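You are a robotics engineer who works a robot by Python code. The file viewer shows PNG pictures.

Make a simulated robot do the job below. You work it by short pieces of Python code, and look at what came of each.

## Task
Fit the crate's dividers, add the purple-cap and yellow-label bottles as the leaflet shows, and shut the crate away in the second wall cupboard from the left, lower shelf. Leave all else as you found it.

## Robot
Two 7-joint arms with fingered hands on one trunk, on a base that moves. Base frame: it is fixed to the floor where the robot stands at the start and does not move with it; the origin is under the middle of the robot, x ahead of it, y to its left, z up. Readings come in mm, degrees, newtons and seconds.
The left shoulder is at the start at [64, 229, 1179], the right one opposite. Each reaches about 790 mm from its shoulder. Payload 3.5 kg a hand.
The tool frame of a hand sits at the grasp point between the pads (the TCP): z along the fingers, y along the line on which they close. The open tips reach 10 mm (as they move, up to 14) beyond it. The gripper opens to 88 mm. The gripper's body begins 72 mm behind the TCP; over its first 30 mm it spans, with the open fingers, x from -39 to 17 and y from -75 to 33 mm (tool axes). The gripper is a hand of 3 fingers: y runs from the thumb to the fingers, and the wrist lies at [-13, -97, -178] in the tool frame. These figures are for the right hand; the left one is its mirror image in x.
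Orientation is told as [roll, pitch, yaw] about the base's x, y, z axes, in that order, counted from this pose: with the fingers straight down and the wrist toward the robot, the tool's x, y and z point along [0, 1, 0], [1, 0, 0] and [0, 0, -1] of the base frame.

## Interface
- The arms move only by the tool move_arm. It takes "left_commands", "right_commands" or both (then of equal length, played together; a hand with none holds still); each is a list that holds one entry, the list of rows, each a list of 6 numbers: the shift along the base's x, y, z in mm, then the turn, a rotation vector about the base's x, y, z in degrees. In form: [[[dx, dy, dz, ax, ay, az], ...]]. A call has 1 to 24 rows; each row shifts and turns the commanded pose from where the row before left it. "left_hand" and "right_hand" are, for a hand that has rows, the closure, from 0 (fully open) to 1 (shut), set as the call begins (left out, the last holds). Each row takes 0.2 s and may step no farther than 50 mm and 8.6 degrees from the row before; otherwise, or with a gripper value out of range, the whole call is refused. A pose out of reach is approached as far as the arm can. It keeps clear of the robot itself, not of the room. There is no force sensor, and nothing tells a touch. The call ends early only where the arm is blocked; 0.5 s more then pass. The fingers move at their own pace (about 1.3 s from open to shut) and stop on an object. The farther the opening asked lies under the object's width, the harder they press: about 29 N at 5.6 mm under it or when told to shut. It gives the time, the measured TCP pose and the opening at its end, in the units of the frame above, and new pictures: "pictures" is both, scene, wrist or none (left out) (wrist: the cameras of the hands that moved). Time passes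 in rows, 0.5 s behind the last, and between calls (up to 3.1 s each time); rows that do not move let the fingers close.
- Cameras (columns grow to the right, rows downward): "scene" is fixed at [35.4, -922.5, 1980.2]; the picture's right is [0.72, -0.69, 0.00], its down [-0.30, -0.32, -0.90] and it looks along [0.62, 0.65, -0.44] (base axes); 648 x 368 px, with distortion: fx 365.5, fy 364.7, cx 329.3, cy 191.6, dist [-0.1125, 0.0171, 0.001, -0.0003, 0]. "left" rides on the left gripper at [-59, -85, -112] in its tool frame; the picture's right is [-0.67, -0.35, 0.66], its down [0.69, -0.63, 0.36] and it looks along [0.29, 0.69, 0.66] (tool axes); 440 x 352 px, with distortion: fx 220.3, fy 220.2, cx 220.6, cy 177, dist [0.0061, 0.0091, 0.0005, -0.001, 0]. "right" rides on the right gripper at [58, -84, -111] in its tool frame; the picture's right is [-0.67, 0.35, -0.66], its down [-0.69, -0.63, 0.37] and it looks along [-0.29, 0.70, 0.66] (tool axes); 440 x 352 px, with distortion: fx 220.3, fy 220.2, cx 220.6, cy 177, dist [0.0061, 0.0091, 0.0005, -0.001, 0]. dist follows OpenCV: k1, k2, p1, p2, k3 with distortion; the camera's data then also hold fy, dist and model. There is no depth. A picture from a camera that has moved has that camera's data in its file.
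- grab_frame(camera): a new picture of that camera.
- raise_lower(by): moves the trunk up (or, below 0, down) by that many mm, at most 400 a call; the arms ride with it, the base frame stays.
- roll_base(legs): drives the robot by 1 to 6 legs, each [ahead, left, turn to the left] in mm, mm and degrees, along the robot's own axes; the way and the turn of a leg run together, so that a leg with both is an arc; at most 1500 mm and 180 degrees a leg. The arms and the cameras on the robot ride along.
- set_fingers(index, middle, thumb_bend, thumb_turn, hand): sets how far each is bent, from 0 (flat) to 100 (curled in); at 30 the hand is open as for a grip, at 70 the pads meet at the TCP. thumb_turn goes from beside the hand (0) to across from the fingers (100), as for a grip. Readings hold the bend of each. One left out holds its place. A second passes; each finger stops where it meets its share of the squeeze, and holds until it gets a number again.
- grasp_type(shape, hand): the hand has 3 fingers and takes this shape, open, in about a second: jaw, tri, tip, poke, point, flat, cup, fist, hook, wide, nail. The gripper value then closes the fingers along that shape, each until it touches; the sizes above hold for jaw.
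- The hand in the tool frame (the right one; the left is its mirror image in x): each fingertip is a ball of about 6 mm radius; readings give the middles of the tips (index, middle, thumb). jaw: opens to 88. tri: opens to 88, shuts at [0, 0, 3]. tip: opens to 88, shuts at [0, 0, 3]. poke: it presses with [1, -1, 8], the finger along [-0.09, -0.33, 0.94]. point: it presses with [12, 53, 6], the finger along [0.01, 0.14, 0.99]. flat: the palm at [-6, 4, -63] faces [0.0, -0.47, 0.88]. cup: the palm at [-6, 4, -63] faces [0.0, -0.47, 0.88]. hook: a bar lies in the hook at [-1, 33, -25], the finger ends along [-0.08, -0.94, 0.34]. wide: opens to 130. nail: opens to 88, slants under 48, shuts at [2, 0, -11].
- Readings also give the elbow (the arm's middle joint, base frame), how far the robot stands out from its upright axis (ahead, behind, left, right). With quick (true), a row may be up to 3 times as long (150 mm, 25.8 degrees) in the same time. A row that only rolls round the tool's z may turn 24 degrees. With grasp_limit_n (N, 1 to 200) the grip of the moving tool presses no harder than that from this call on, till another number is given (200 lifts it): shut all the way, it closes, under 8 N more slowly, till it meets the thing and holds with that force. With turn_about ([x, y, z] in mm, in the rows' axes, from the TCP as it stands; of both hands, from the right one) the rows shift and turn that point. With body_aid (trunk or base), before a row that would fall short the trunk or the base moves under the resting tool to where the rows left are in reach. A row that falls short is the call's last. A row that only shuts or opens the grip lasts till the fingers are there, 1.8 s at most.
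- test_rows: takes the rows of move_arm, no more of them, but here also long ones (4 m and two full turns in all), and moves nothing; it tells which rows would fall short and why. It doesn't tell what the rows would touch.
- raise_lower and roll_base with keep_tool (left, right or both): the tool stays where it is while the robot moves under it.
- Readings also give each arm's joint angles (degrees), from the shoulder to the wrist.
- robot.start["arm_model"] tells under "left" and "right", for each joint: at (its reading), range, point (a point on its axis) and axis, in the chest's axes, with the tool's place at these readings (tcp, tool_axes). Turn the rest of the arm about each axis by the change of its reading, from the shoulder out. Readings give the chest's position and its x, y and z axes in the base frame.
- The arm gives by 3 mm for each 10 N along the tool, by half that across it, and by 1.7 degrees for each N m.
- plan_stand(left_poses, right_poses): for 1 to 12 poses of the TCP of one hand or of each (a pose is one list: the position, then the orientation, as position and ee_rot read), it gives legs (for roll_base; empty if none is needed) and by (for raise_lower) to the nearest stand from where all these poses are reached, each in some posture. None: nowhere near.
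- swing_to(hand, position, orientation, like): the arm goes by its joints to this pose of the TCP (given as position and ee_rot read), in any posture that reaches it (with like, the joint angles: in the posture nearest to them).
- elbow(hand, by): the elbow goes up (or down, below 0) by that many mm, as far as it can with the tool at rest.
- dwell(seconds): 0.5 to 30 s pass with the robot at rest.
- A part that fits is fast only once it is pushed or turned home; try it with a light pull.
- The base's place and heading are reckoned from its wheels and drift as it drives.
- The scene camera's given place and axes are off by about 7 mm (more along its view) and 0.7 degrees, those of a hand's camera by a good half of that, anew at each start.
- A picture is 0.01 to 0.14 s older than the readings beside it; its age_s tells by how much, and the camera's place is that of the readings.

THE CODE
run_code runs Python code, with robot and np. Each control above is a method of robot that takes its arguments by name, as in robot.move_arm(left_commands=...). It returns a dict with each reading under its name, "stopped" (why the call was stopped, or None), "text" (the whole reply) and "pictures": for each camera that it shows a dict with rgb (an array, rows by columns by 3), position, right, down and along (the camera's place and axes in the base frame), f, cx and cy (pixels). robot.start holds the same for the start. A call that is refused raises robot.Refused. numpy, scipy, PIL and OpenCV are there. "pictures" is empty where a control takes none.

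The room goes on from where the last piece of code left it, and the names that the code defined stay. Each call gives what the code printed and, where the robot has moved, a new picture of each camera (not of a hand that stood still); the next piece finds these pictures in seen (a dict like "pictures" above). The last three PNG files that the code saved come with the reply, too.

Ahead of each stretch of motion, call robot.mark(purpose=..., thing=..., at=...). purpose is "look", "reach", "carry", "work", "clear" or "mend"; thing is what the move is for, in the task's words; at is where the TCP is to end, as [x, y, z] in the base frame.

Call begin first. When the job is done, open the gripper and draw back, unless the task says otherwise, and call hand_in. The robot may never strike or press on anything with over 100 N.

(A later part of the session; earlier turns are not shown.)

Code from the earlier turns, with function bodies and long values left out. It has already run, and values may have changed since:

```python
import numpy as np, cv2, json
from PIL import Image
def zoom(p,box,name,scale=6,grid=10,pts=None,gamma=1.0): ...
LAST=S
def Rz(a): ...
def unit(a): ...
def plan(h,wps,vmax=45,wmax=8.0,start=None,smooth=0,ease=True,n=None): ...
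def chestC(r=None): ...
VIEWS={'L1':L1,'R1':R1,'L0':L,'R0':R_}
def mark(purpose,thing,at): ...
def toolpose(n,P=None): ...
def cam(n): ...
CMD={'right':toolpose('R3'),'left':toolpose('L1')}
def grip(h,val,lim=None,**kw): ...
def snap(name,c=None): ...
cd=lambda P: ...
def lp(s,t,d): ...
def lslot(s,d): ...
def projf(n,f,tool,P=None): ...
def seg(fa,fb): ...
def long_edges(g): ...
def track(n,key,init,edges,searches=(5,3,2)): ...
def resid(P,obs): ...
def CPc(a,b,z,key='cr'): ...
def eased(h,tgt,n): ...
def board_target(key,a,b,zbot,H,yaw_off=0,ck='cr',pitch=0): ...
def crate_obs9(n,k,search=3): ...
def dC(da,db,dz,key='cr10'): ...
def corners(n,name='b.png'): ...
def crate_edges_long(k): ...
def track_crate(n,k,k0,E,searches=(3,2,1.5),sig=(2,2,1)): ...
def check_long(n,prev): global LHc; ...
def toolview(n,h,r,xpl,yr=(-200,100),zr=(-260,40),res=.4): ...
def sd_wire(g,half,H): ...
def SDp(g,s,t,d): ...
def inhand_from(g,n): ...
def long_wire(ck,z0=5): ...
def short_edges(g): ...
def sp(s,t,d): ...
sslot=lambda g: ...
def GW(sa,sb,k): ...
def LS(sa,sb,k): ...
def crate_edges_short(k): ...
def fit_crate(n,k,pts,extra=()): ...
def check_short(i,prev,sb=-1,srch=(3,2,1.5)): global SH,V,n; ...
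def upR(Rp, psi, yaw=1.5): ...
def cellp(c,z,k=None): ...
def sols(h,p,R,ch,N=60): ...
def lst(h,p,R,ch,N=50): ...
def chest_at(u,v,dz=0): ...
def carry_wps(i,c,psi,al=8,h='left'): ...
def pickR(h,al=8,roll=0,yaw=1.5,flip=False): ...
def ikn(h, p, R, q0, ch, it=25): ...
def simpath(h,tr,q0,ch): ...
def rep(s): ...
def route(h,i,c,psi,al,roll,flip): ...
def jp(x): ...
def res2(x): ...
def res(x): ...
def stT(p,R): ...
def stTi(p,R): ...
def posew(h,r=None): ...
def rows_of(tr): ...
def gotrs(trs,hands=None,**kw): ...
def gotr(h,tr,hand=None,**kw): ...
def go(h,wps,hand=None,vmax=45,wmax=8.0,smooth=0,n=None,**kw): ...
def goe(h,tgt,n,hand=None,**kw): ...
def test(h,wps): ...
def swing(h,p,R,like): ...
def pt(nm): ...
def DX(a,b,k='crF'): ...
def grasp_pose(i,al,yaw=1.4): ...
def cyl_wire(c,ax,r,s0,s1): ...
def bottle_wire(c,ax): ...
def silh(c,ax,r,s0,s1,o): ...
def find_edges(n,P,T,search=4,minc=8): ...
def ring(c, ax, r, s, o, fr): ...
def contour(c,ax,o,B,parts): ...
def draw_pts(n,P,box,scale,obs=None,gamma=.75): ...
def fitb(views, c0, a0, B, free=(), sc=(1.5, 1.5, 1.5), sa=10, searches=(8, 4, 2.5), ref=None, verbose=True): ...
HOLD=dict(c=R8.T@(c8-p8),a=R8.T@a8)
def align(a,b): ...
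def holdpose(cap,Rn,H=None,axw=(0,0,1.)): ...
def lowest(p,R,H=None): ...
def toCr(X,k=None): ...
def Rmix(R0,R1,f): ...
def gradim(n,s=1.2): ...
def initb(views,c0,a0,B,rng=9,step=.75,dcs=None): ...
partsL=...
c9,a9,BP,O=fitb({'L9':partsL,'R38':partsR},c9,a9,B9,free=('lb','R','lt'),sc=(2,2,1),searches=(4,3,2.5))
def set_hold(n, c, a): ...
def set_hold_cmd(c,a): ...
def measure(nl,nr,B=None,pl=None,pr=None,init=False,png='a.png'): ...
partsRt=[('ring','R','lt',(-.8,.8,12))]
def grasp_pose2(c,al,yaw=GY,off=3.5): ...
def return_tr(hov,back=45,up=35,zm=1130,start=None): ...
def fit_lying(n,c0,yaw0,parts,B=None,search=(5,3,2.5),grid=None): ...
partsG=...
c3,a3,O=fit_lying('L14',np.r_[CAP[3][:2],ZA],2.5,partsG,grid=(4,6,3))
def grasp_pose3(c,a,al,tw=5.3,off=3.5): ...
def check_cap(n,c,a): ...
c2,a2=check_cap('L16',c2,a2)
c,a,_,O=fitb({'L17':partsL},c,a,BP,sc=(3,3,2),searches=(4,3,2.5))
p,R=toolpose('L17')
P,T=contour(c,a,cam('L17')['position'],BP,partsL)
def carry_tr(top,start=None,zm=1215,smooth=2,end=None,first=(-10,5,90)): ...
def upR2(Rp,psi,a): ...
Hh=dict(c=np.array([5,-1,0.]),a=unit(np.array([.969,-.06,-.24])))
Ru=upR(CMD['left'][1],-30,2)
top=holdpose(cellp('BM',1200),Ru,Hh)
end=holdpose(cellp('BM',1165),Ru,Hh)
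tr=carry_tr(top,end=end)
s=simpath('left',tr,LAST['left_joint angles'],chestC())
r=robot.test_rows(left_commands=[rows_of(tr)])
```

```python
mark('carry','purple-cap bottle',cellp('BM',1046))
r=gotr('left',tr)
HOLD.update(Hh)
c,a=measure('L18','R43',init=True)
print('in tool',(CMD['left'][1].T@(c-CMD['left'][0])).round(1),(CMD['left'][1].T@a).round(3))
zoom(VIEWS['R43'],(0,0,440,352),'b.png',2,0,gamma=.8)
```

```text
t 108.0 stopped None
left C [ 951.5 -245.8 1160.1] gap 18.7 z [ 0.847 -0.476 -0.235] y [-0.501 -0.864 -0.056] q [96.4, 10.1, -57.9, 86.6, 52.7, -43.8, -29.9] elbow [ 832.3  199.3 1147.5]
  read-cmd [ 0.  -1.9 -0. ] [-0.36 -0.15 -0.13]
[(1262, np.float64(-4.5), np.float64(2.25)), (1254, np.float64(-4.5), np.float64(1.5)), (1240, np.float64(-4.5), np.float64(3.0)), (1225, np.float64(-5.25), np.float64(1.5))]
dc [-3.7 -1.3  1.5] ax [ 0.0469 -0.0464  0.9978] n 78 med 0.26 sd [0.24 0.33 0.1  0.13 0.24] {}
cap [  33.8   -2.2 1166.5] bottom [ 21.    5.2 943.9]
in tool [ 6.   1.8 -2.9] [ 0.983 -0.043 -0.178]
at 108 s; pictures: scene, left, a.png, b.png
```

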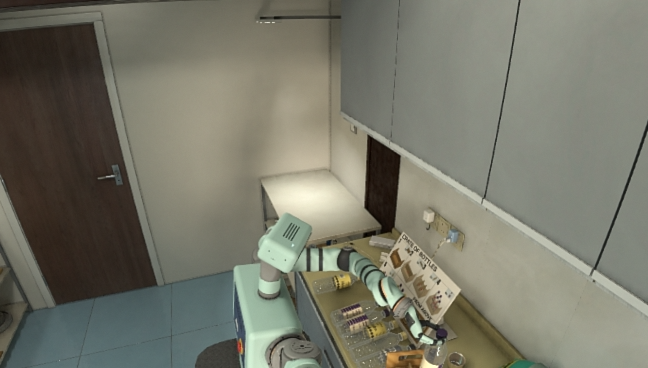

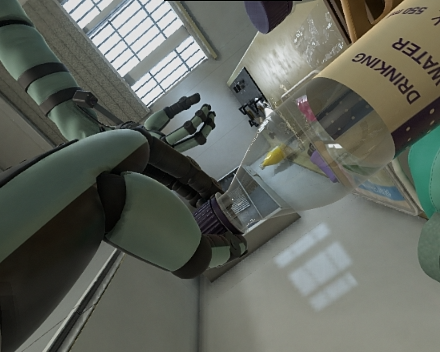

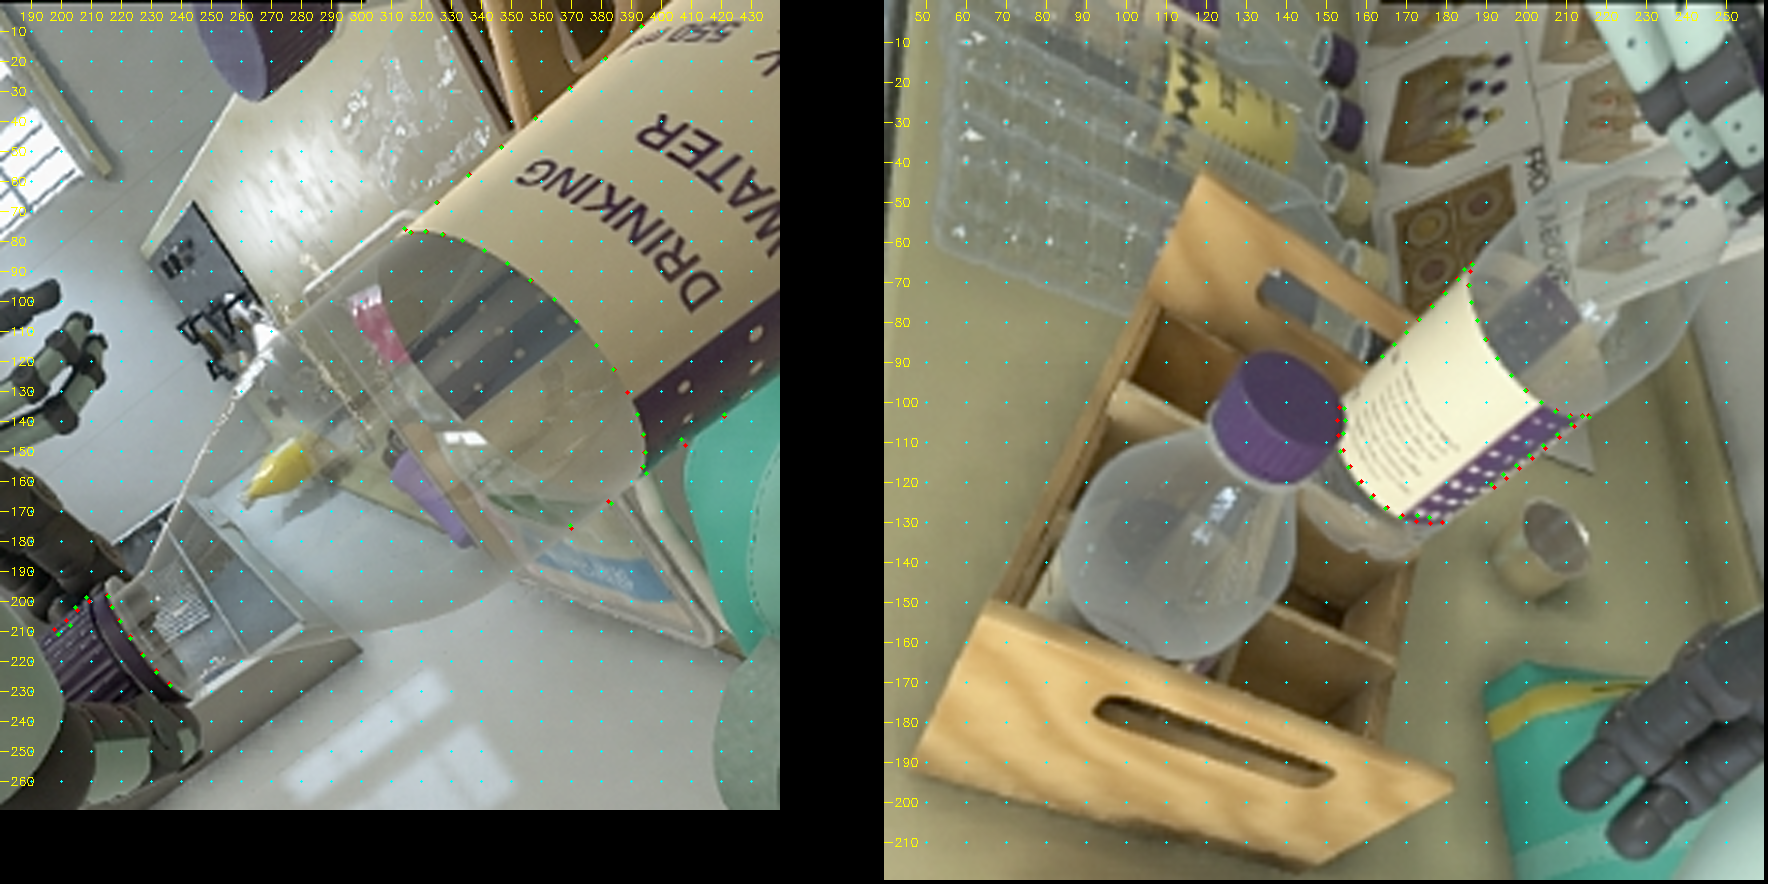

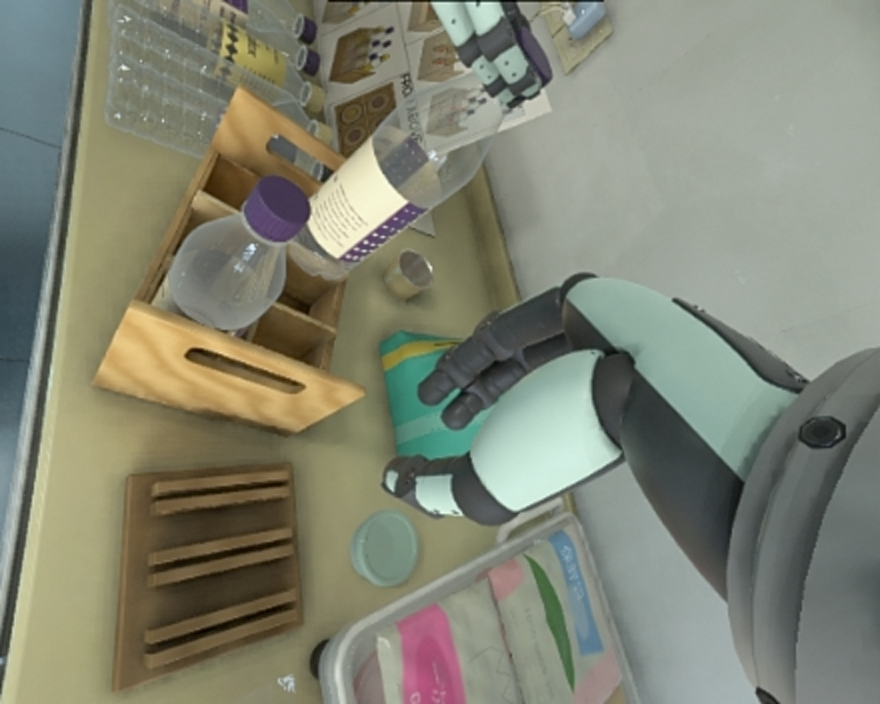

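```python
set_hold_cmd(c,a)
R_=CMD['left'][1]
s=simpath('left',plan('left',[holdpose(cellp('BM',1137),R_),holdpose(cellp('BM',1046),R_)],start=CMD['left']),LAST['left_joint angles'],chestC()); print(rep(s))
r=goe('left',holdpose(cellp('BM',1136),R_),3)
partsR2=[('ring','R','lt',(-.8,.8,12)),('sil','R',0,(-100,-165,8)),('sil','R',1,(-100,-165,8))]
c,a=measure('L19','R44')
print('in tool',(CMD['left'][1].T@(c-CMD['left'][0])).round(1),(CMD['left'][1].T@a).round(3))
```

```text
HOLD [ 6.   1.8 -2.9] [ 0.983 -0.043 -0.178]
err 0 marg 28(j2) q6min 33 step 13 trav 68 q0 [97, 10, -58, 86, 53, -43, -31] qe [78, 5, -62, 85, 29, -33, -32] elb [812, 206, 1046]
t 109.1 stopped None
left C [ 955.6 -245.2 1129.2] gap 18.7 z [ 0.861 -0.478 -0.175] y [-0.492 -0.87  -0.044] q [89.3, 8.4, -58.2, 87.9, 41.4, -40.9, -29.7] elbow [ 832.8  205.3 1110.8]
  read-cmd [ 0.1 -2.2 -0.5] [-0.05 -0.14  0.29]
dc [ 0.8  0.4 -0.8] ax [0.0212 0.015  0.9997] n 80 med 0.25 sd [0.24 0.34 0.09 0.14 0.24] {}
cap [3.7700e+01 6.0000e-01 1.1352e+03] bottom [ 34.   -3.9 912.3]
in tool [ 5.2  1.1 -2.2] [ 0.984 -0.067 -0.167]
at 109 s; pictures: scene, left, a.png
```

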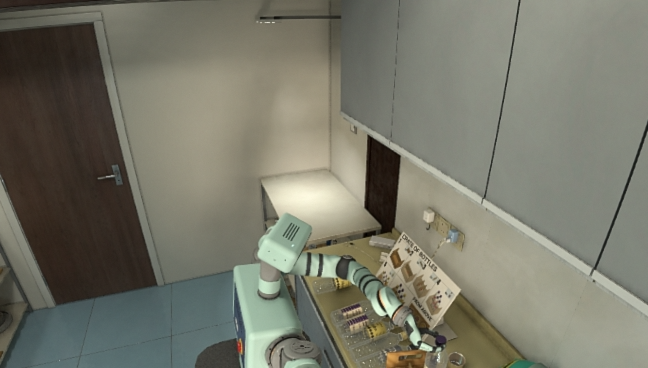

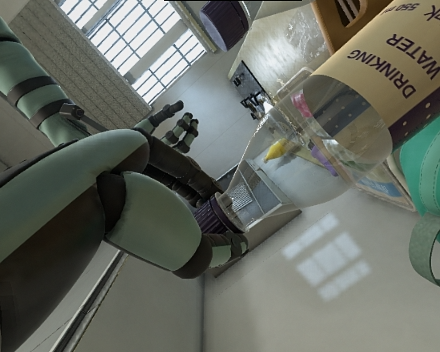

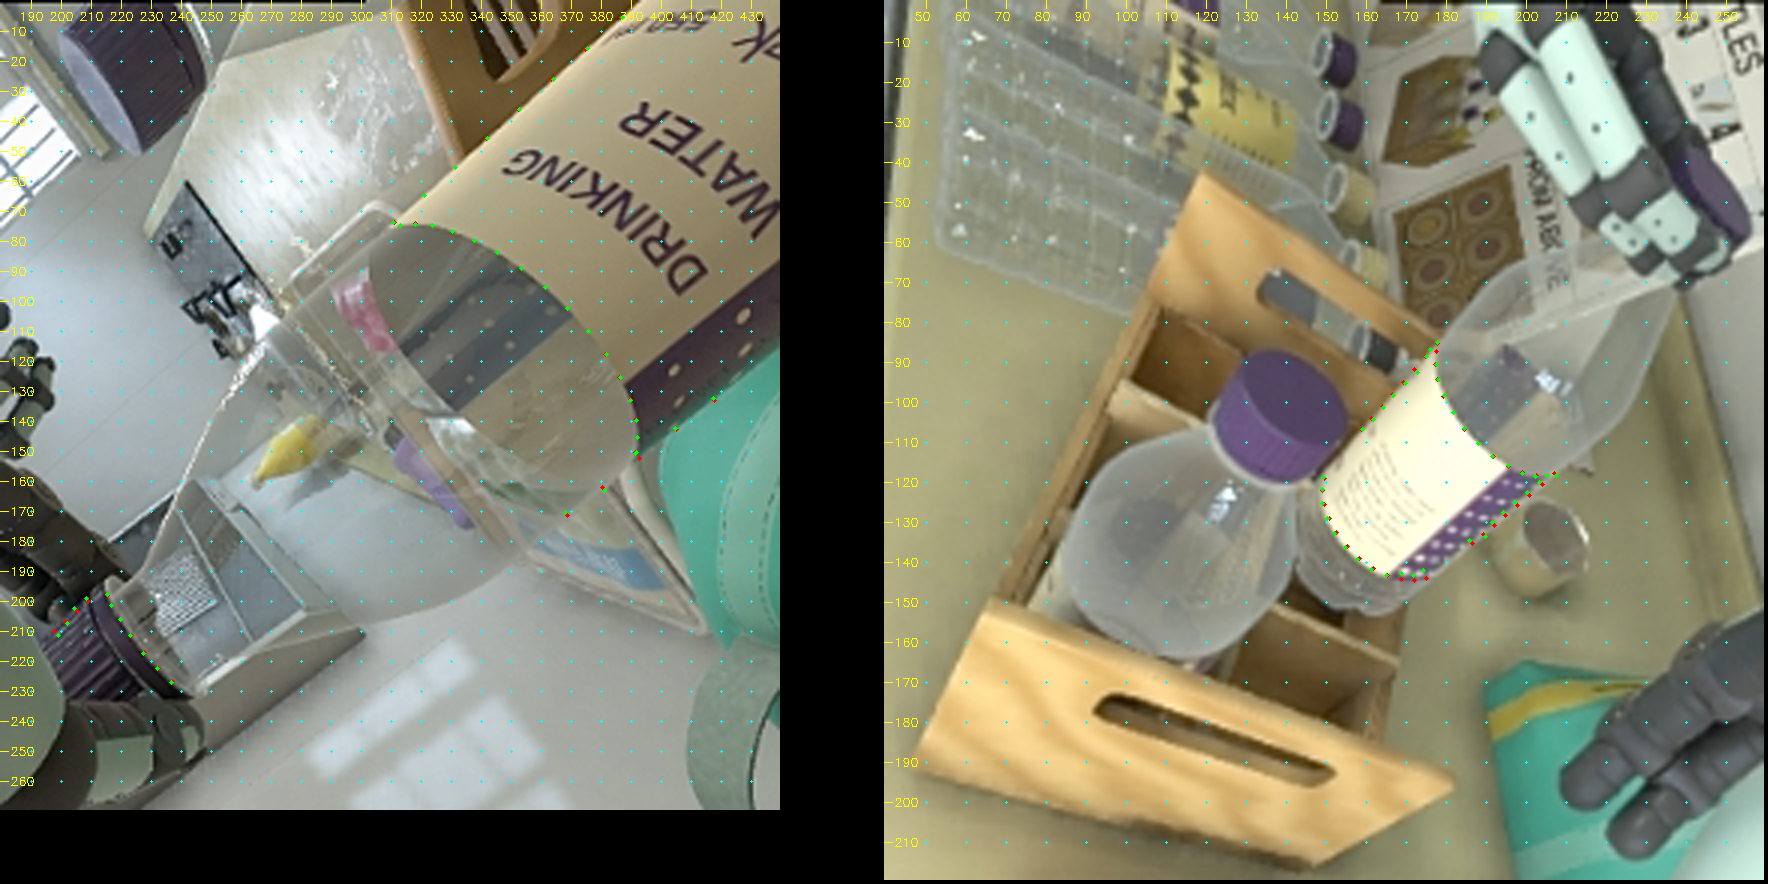

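```python
set_hold_cmd(c,a); R_=CMD['left'][1]
r=go('left',[holdpose(cellp('BM',1131),R_),holdpose(cellp('BM',1100),R_)],vmax=12,wmax=1.5)
c,a=measure('L20','R45',pr=partsR2)
print('in tool',(CMD['left'][1].T@(c-CMD['left'][0])).round(1),(CMD['left'][1].T@a).round(3))
```

```text
HOLD [ 5.2  1.1 -2.2] [ 0.984 -0.067 -0.167]
t 110.5 stopped None
left C [ 954.7 -246.1 1094.6] gap 18.8 z [ 0.865 -0.475 -0.163] y [-0.49  -0.869 -0.065] q [84.9, 7.2, -60.1, 87.9, 35.7, -39.2, -30.5] elbow [ 822.6  205.2 1085.6]
  read-cmd [-0.1 -2.8 -0. ] [-0.22 -0.12  0.35]
dc [-0.2 -0.5  0.7] ax [0.0043 0.0065 1.    ] n 67 med 0.23 sd [0.22 0.36 0.09 0.13 0.26] {}
cap [ 3.6900e+01 -5.0000e-01  1.1007e+03] bottom [ 36.4  -2.2 877.7]
in tool [ 6.   1.6 -2.3] [ 0.983 -0.075 -0.166]
at 110 s; pictures: scene, left, a.png
```

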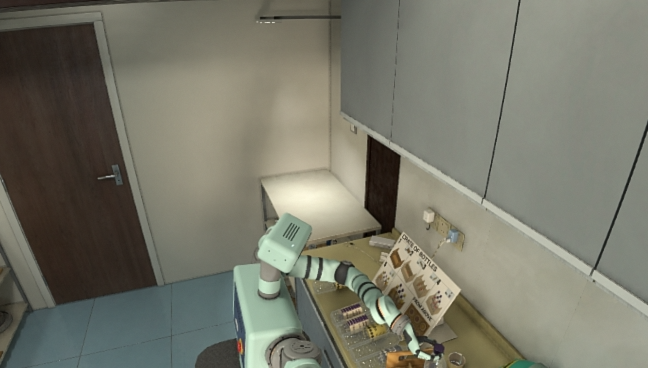

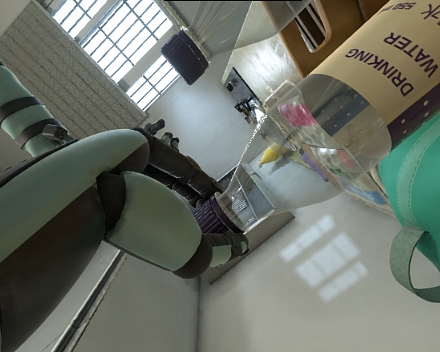

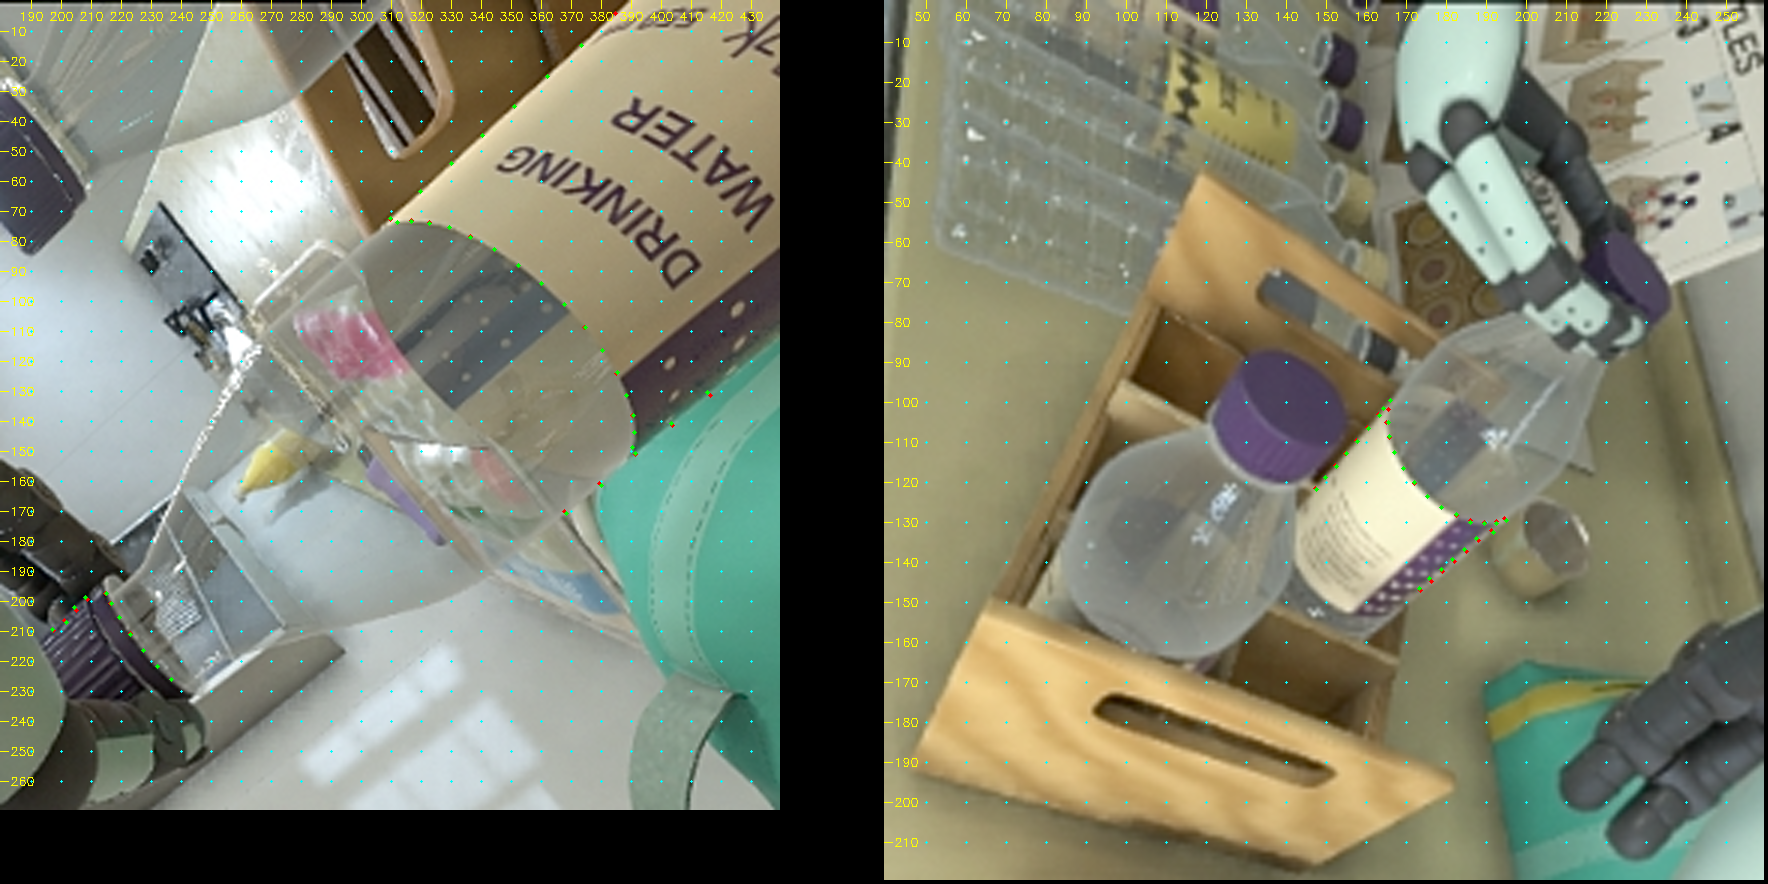

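```python
r=goe('left',holdpose(cellp('BM',1046),R_),4)
c,a=measure('L21','R46',pr=partsRt)
print('in tool',(CMD['left'][1].T@(c-CMD['left'][0])).round(1),(CMD['left'][1].T@a).round(3))
assert abs(c[2]-1046)<3 and a[2]>.998
mark('clear','purple-cap bottle',CMD['left'][0])
r=grip('left',0.46)
g=grasp_pose3(c3,a3,12,tw=4); hov=(g[0]+[-3,0,45],g[1])
tr=return_tr(hov); s=simpath('left',tr,LAST['left_joint angles'],chestC()); print(len(tr),rep(s))
assert s['err']<2 and s['step']<25
mark('reach','purple-cap bottle',g[0])
r=gotr('left',tr)
snap('L22'); snap('R47')
c3,a3,O=fit_lying('L22',c3,6.8,partsG,grid=(3,9,3))
P,T=contour(c3,a3,cam('L22')['position'],BP,partsG); Image.fromarray(draw_pts('L22',P,(140,10,440,320),3,O['L22'])).save('b.png')
zoom(VIEWS['R47'],(20,0,260,240),'c.png',4,0,gamma=.8)
```

```text
t 111.7 stopped None
left C [ 954.8 -246.4 1040.1] gap 18.8 z [ 0.863 -0.478 -0.165] y [-0.493 -0.868 -0.063] q [77.8, 5.2, -62.4, 86.3, 27.6, -35.1, -31.6] elbow [ 814.2  206.5 1046.1]
  read-cmd [ 0.1 -3.1 -0.5] [-0.26  0.01  0.15]
dc [-1.4 -0.3  0.4] ax [0.0059 0.0058 1.    ] n 50 med 0.12 sd [0.22 0.5  0.1  0.17 0.42] {}
cap [ 3.5700e+01 -7.0000e-01  1.0464e+03] bottom [ 34.8  -2.3 823.4]
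in tool [ 5.5  2.1 -3.4] [ 0.984 -0.075 -0.164]
t 113.1 stopped None
left C [ 954.8 -246.4 1040.2] gap 46.3 z [ 0.864 -0.477 -0.165] y [-0.491 -0.869 -0.063] q [77.8, 5.2, -62.3, 86.3, 27.7, -35.1, -31.6] elbow [ 812.4  208.8 1045. ]
[[-4.4, 29.9, 2.9], [9.7, 30.1, 2.7], [0.3, -29.6, 2.2]] [48.0, 49.0, 50.0, 100.0]
18 err 0 marg 22(j5) q6min 34 step 12 trav 382 q0 [78, 6, -63, 85, 29, -34, -32] qe [69, 51, -56, 70, 142, -94, -30] elb [777, 439, 1087]
t 117.5 stopped None
left C [992.3 225.4 901.4] gap 46.3 z [-0.206 -0.011 -0.979] y [ 0.047 -0.999  0.002] q [68.1, 52.3, -55.2, 72.7, 142.0, -93.0, -29.6] elbow [ 774.4  444.4 1088.2]
  read-cmd [-2.9  0.1  0.8] [-0.1  -0.1  -0.13]
dc [ 0.1 -0.1 -0.4] ax [0.9934 0.1141 0.0075] n 47 med 0.16 sd [0.09 0.28 0.37 0.35 0.29] {}
cap [1001.1  225.9  853.4] yaw 6.6 pitch 0.4
at 118 s; pictures: scene, left, a.png, b.png, c.png
```

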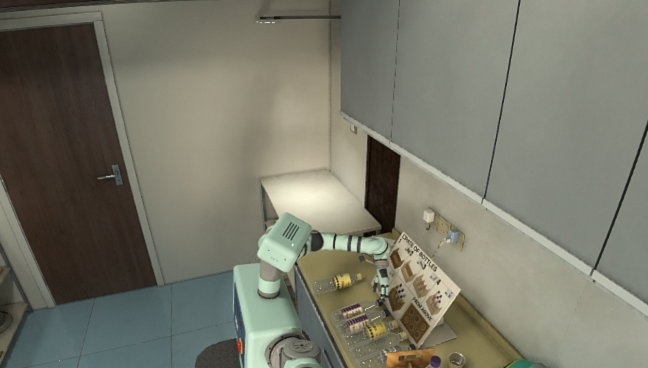

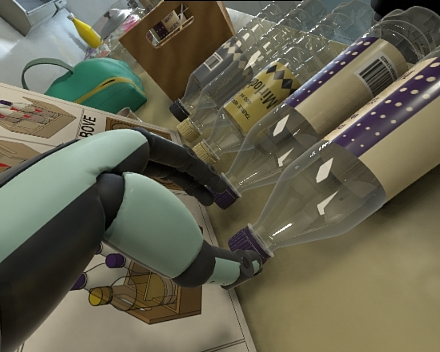

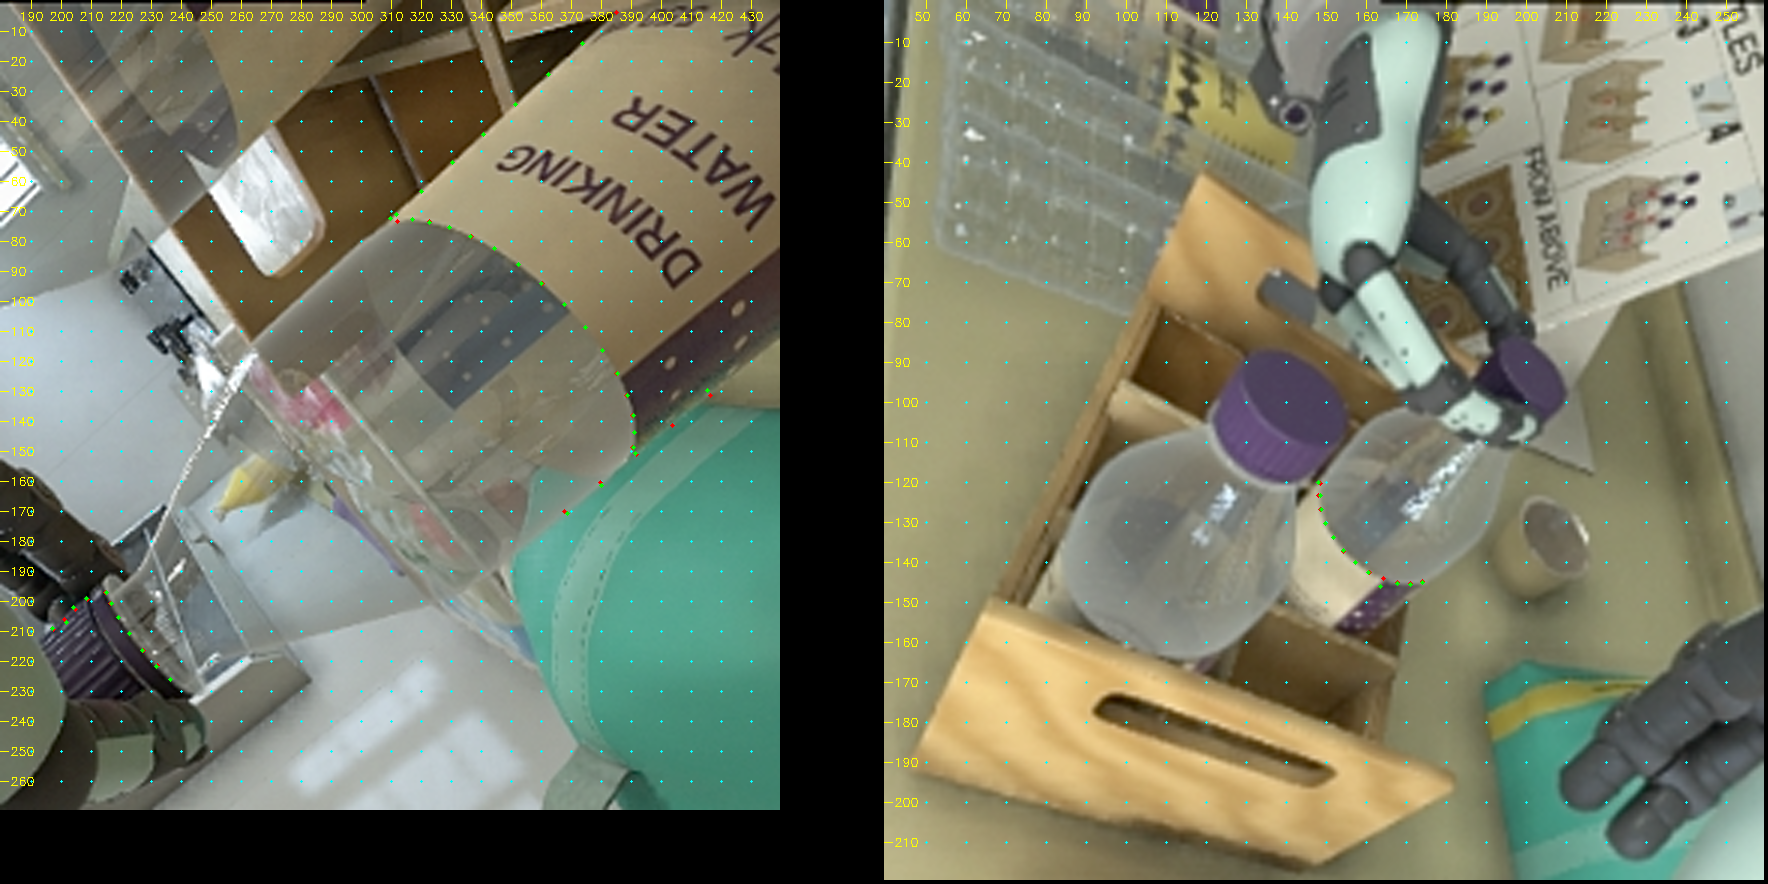

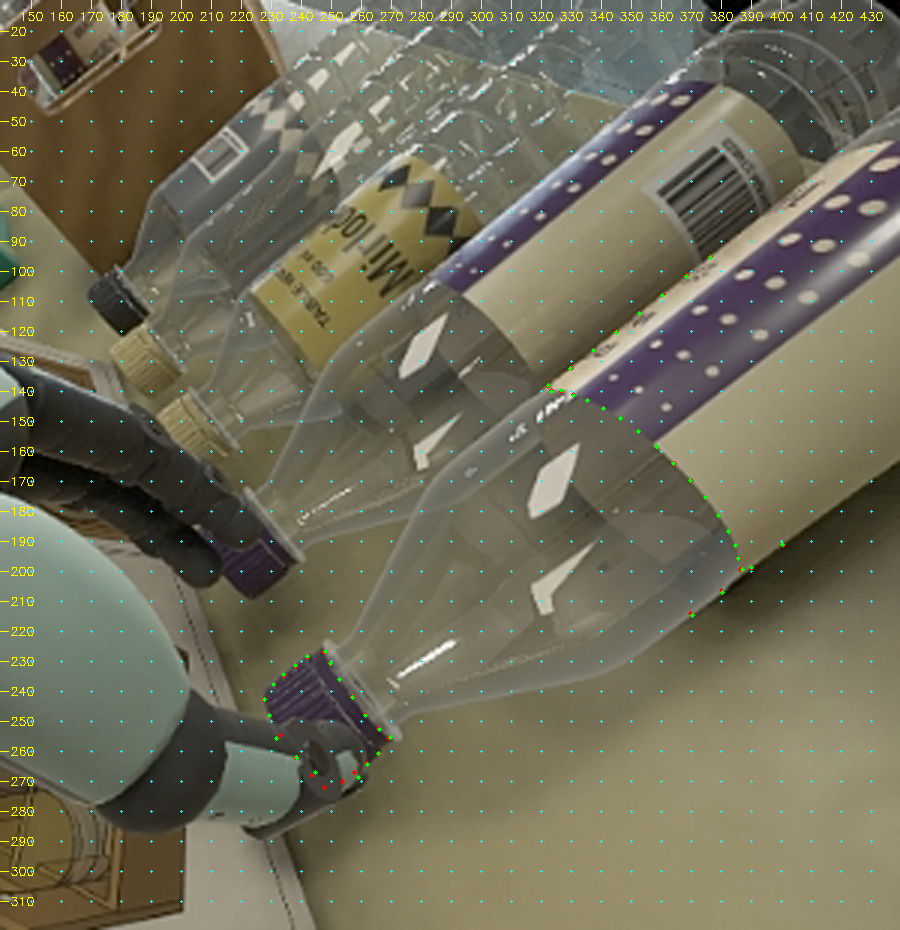

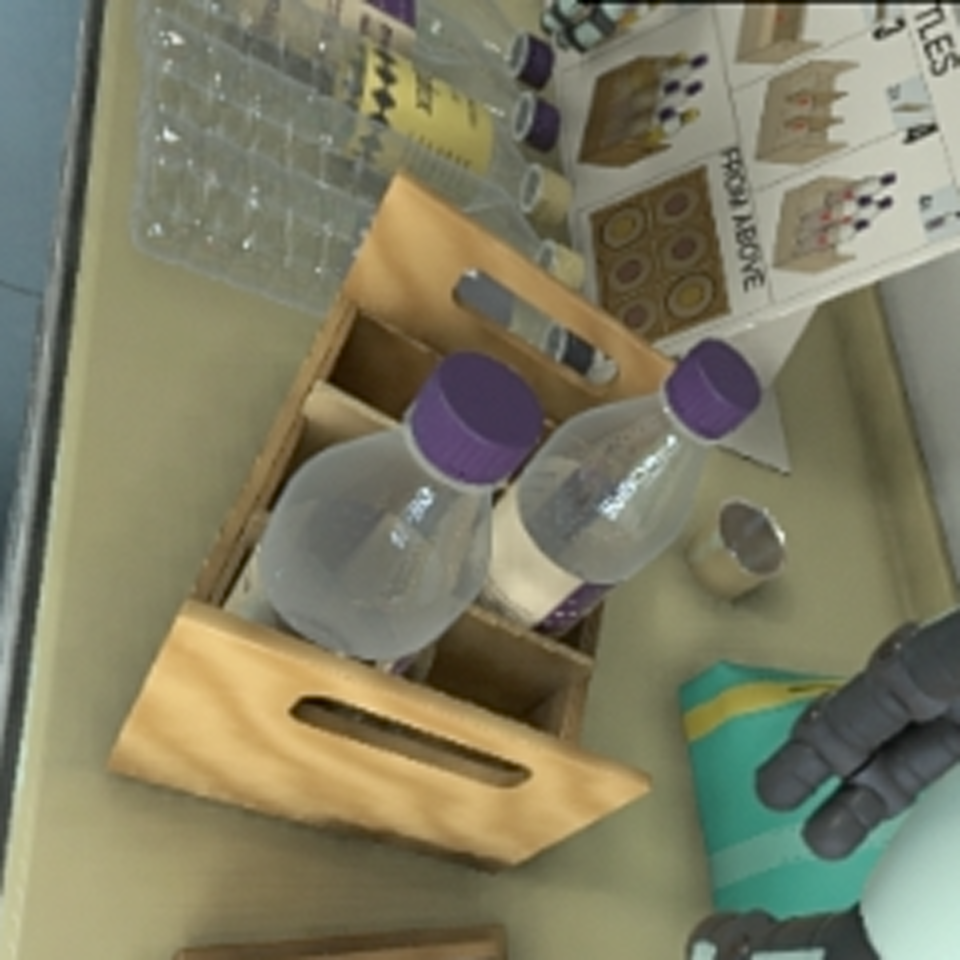

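```python
g=grasp_pose3(c3,a3,12,tw=4); g=(g[0]-1.5*g[1][:,1]-.5*(toolpose('L22')[0]-CMD['left'][0]),g[1])
r=goe('left',g,4)
snap('L23'); c3,a3=check_cap('L23',c3,a3)
p,R=toolpose('L23'); ct=R.T@(c3-p)
assert 1.5<ct[0]<6 and abs(ct[1])<3 and abs(ct[2])<4
r=grip('left',1.0,lim=10)
snap('L24')
def after_grip(n,c,a,B=None,parts=None,png='b.png'):
    B=B or BP; parts=parts or partsL
    c,a=initb({n:parts},c,Rz(2)@a,B,rng=6,dcs=[np.array([du,dv,0]) for du in (-1,1) for dv in (-3,0,3)])
    c,a,_,O=fitb({n:parts},c,a,B,sc=(3,3,2),searches=(4,3,2.5)); p,R=toolpose(n); print(c.round(1),'yaw %.1f'%np.degrees(np.arctan2(a[1],a[0])),'in tool',(R.T@(c-p)).round(1),(R.T@a).round(3))
    P,T=contour(c,a,cam(n)['position'],B,parts); Image.fromarray(draw_pts(n,P,(160,0,440,300),3,O[n])).save(png); return c,a
c,a=after_grip('L24',c3,a3)
```

```text
t 118.7 stopped None
left C [998.8 225.4 856.9] gap 46.3 z [-0.206 -0.006 -0.979] y [ 0.045 -0.999 -0.003] q [65.3, 47.9, -55.3, 66.8, 138.4, -91.5, -34.9] elbow [ 774.7  431.6 1063.1]
  read-cmd [-0.7 -1.1  1.8] [ 0.2  -0.09 -0.03]
dc [ 0.1 -0.1  0.3] ax [0.9936 0.113  0.005 ] n 47 med 0.16 sd [0.08 0.29 0.31 0.25 0.28] {}
cap [1001.2  225.8  853.7] in tool [ 3.2 -1.2  3.1] [ 0.975 -0.069 -0.21 ]
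t 120.4 stopped None
left C [998.9 226.4 857.5] gap 26.6 z [-0.205 -0.002 -0.979] y [ 0.045 -0.999 -0.007] q [65.4, 47.8, -55.3, 66.6, 138.4, -91.6, -35.0] elbow [ 774.7  431.6 1063.1]
[[-5.2, 15.7, 2.8], [9.2, 18.1, 3.0], [0.0, -18.9, 2.4]] [61.0, 59.0, 57.0, 100.0]
[(746, np.float64(0.0), np.float64(2.25)), (716, np.float64(0.75), np.float64(1.5)), (707, np.float64(1.5), np.float64(-0.75)), (702, np.float64(0.75), np.float64(0.0))]
dc [0.8 0.4 0.9] ax [0.9934 0.114  0.0081] n 40 med 0.17 sd [0.1  0.51 0.48 0.34 0.42] {}
[1003.   226.2  854.5] yaw 6.5 in tool [ 4.6 -0.2  2.1] [ 0.975 -0.071 -0.212]
at 121 s; pictures: scene, left, a.png, b.png
```

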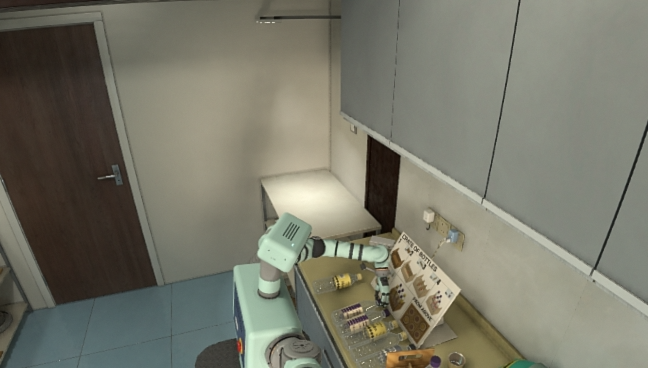

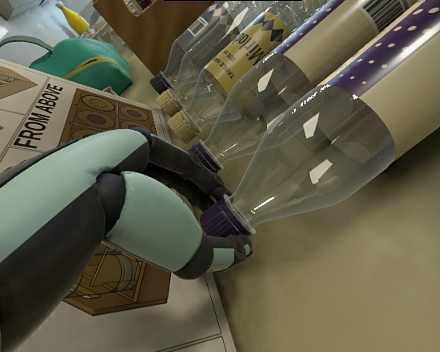

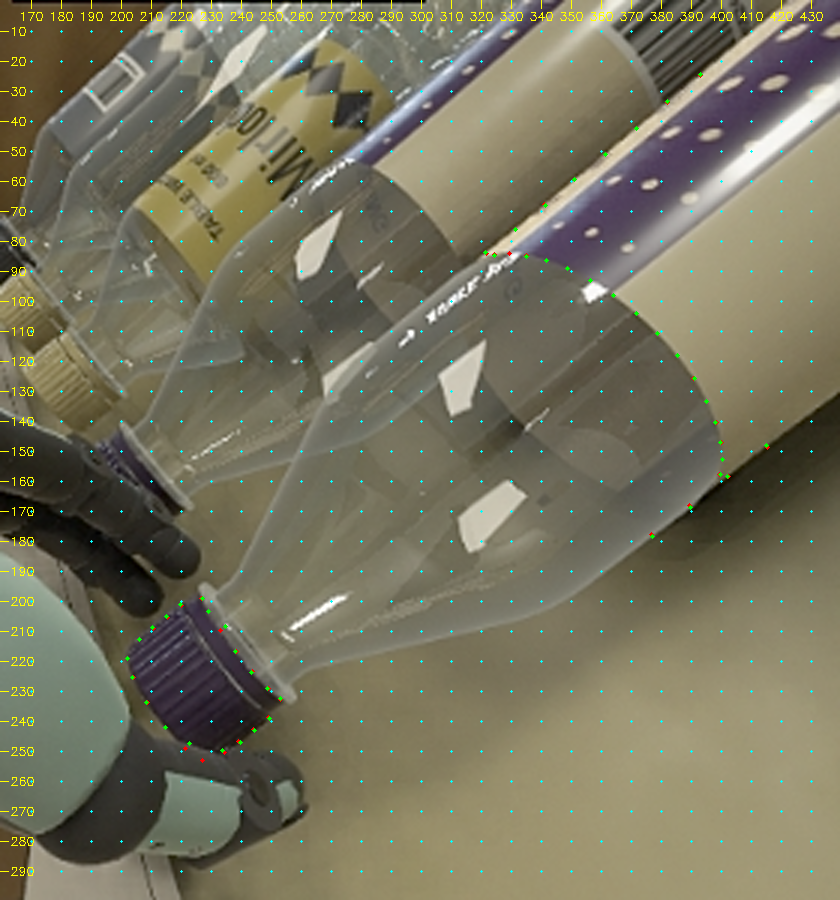

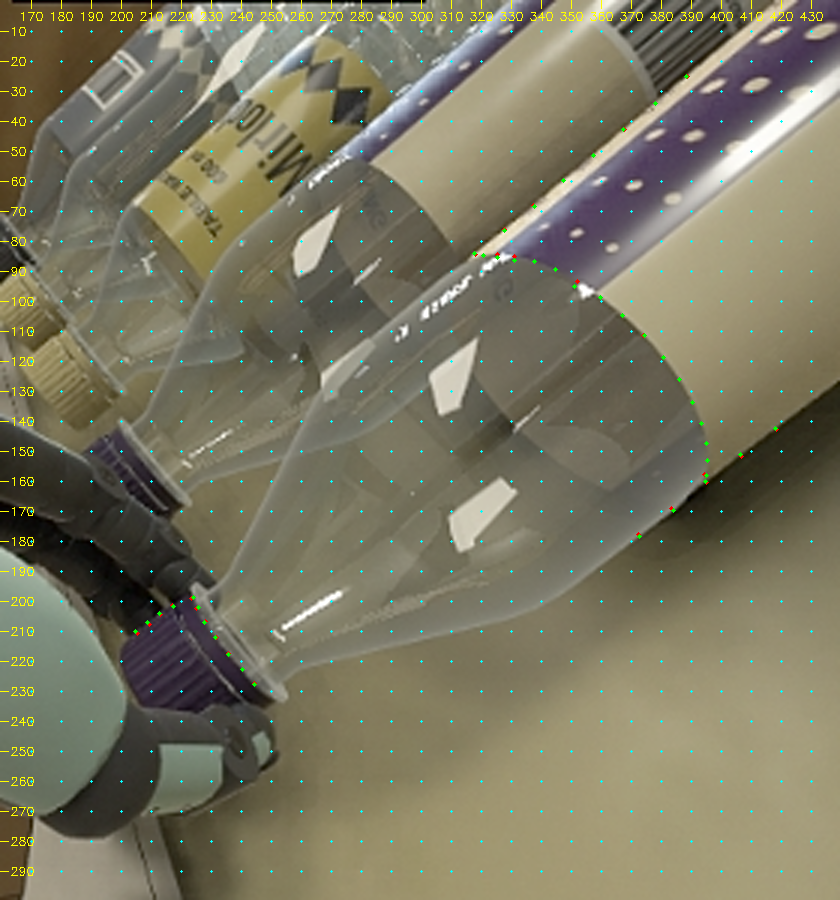

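```python
set_hold_cmd(c,a)
mark('carry','purple-cap bottle',cellp('BL',1046))
p,R=CMD['left']
r=go('left',[(p+[0,8,20],Rz(-1)@R),(p+[-3,10,75],Rz(-1)@R)],vmax=22)
snap('L25'); p,R=toolpose('L25')
c,a=initb({'L25':partsL},p+R@HOLD['c'],R@HOLD['a'],BP,rng=9,dcs=[np.array([du,dv,0]) for du in (0,) for dv in (-2,0,2)])
c,a,_,O=fitb({'L25':partsL},c,a,BP,sc=(3,3,2),searches=(4,3,2.5)); print(c.round(1),a.round(3),'in tool',(R.T@(c-p)).round(1),(R.T@a).round(3))
P,T=contour(c,a,cam('L25')['position'],BP,partsL); Image.fromarray(draw_pts('L25',P,(140,0,440,300),3,O['L25'])).save('a.png')
```

```text
HOLD [ 3.7 -0.7 -0.3] [ 0.974 -0.07  -0.215]
t 122.4 stopped None
left C [996.9 235.2 931.2] gap 26.6 z [-0.204 -0.004 -0.979] y [ 0.03  -1.    -0.002] q [70.6, 53.5, -54.0, 72.0, 145.4, -98.1, -27.4] elbow [ 774.7  447.5 1100.9]
  read-cmd [ 0.5 -1.3  1.1] [ 0.11 -0.2   0.07]
[(713, np.float64(7.5), np.float64(-3.75)), (710, np.float64(6.75), np.float64(-4.5)), (705, np.float64(7.5), np.float64(-4.5)), (703, np.float64(7.5), np.float64(-5.25))]
dc [-1.5 -4.4 -7.2] ax [0.9904 0.1107 0.0834] n 37 med 0.15 sd [0.14 0.64 0.7  0.43 0.45] {}
[998.8 230.5 923.7] [0.99  0.111 0.083] in tool [3.6 3.6 7.1] [ 0.955 -0.083 -0.285]
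at 122 s; pictures: scene, left, a.png
```

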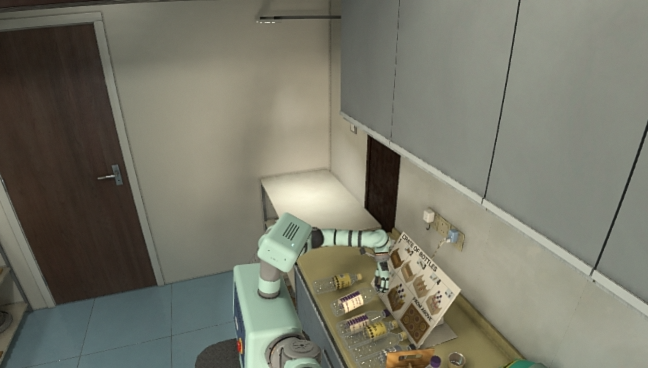

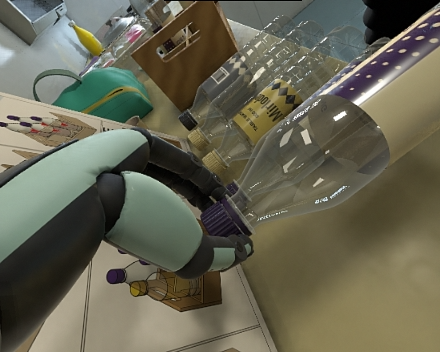

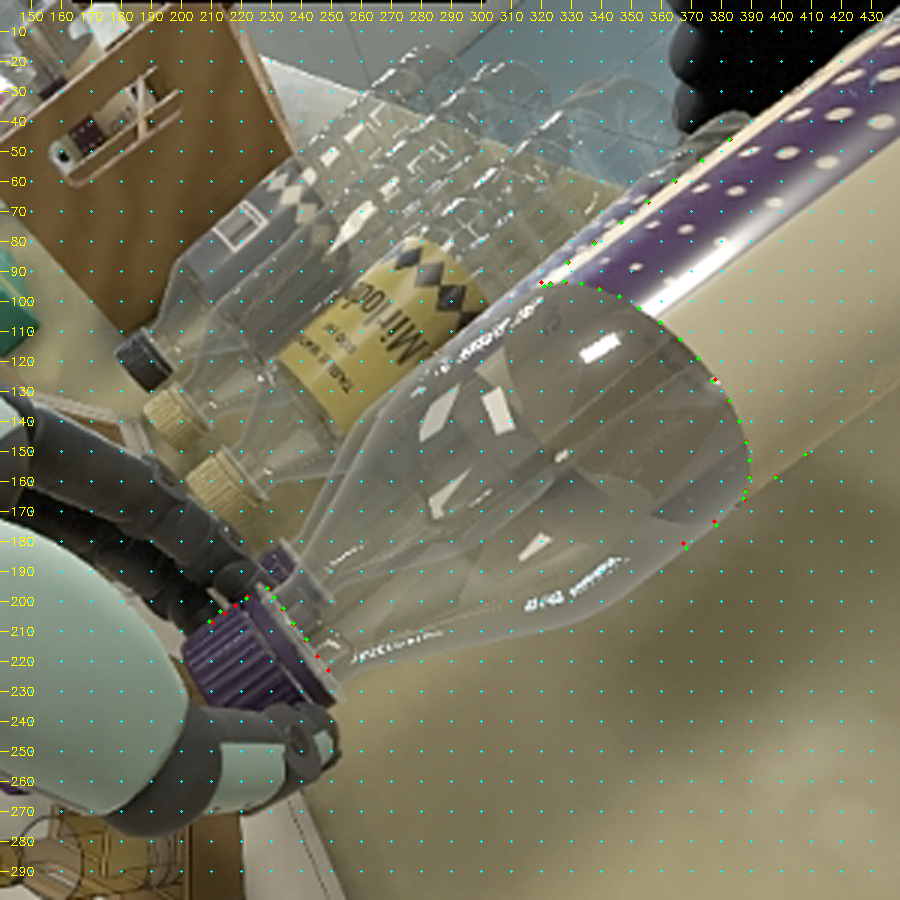

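```python
HOLD.update(c=np.array([4.5,0,2.]),a=R.T@a)
Hh=dict(c=np.array([5,0,1.5]),a=unit(np.array([.96,-.06,-.27])))
def carry2(top,zm=1215,end=None,smooth=2,rise=85):
    pc,R0=CMD['left']; pt,R1=top
    w=[(pc+[-12,0,rise],Rmix(R0,R1,.12)),(np.r_[(pc+(pt-pc)*.36)[:2],zm-35],Rmix(R0,R1,.52)),(np.r_[(pc+(pt-pc)*.72)[:2],zm],Rmix(R0,R1,.87)),top]
    if end is not None: w.append(end)
    return plan('left',w,start=(pc,R0),smooth=smooth)
Ru=upR(CMD['left'][1],-30,2)
top=holdpose(cellp('BL',1198),Ru,Hh)
tr=carry2(top)
print(len(tr),[lowest(p,R)[0].round(0).astype(int).tolist() for p,R in tr])
print([toCr(lowest(p,R)[1]).round(0).astype(int).tolist() for p,R in tr[-8:]])
s=simpath('left',tr+plan('left',[holdpose(cellp('BL',1046),Ru,Hh)],start=tr[-1])[1:],LAST['left_joint angles'],chestC()); print(rep(s))
assert s['err']<2 and s['step']<25 and s['q6']>20
r=gotr('left',tr,hand=1.0,grasp_limit_n=22)
HOLD.update(Hh)
c,a=measure('L26','R48',init=True)
print('in tool',(CMD['left'][1].T@(c-CMD['left'][0])).round(1),(CMD['left'][1].T@a).round(3))
```

```text
17 [[782, 211, 877], [782, 213, 883], [781, 217, 900], [783, 216, 921], [793, 201, 934], [807, 177, 945], [824, 152, 958], [843, 126, 972], [865, 97, 984], [887, 64, 987], [911, 28, 985], [935, -9, 986], [959, -48, 989], [977, -89, 987], [990, -129, 980], [986, -142, 976], [969, -149, 974]]
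[[-131, 277, 1006], [-101, 248, 1000], [-69, 218, 998], [-37, 186, 996], [-9, 149, 992], [16, 108, 983], [33, 78, 977], [39, 67, 974]]
err 0 marg 19(j5) q6min 45 step 9 trav 349 q0 [71, 52, -53, 70, 145, -99, -27] qe [69, 12, -51, 95, 51, -45, -51] elb [804, 256, 1015]
t 126.6 stopped None
left C [ 968.5 -173.4 1194.8] gap 20.2 z [ 0.843 -0.466 -0.268] y [-0.498 -0.865 -0.061] q [91.6, 18.1, -46.8, 95.0, 67.6, -54.4, -39.3] elbow [ 840.5  250.6 1138.7]
  read-cmd [-0.6 -1.7  1.2] [-0.01 -0.12  0.14]
[(1328, np.float64(7.5), np.float64(-5.25)), (1313, np.float64(8.25), np.float64(-5.25)), (1281, np.float64(8.25), np.float64(-4.5)), (1255, np.float64(7.5), np.float64(-6.0))]
dc [-0.2 -2.7 -1. ] ax [-0.1345  0.082   0.9875] n 77 med 0.52 sd [0.28 0.5  0.14 0.17 0.32] {}
cap [  37.5   70.4 1197. ] bottom [ 71.2  60.3 976.8]
in tool [4.5 2.5 2.9] [ 0.906 -0.063 -0.418]
at 127 s; pictures: scene, left, a.png
```

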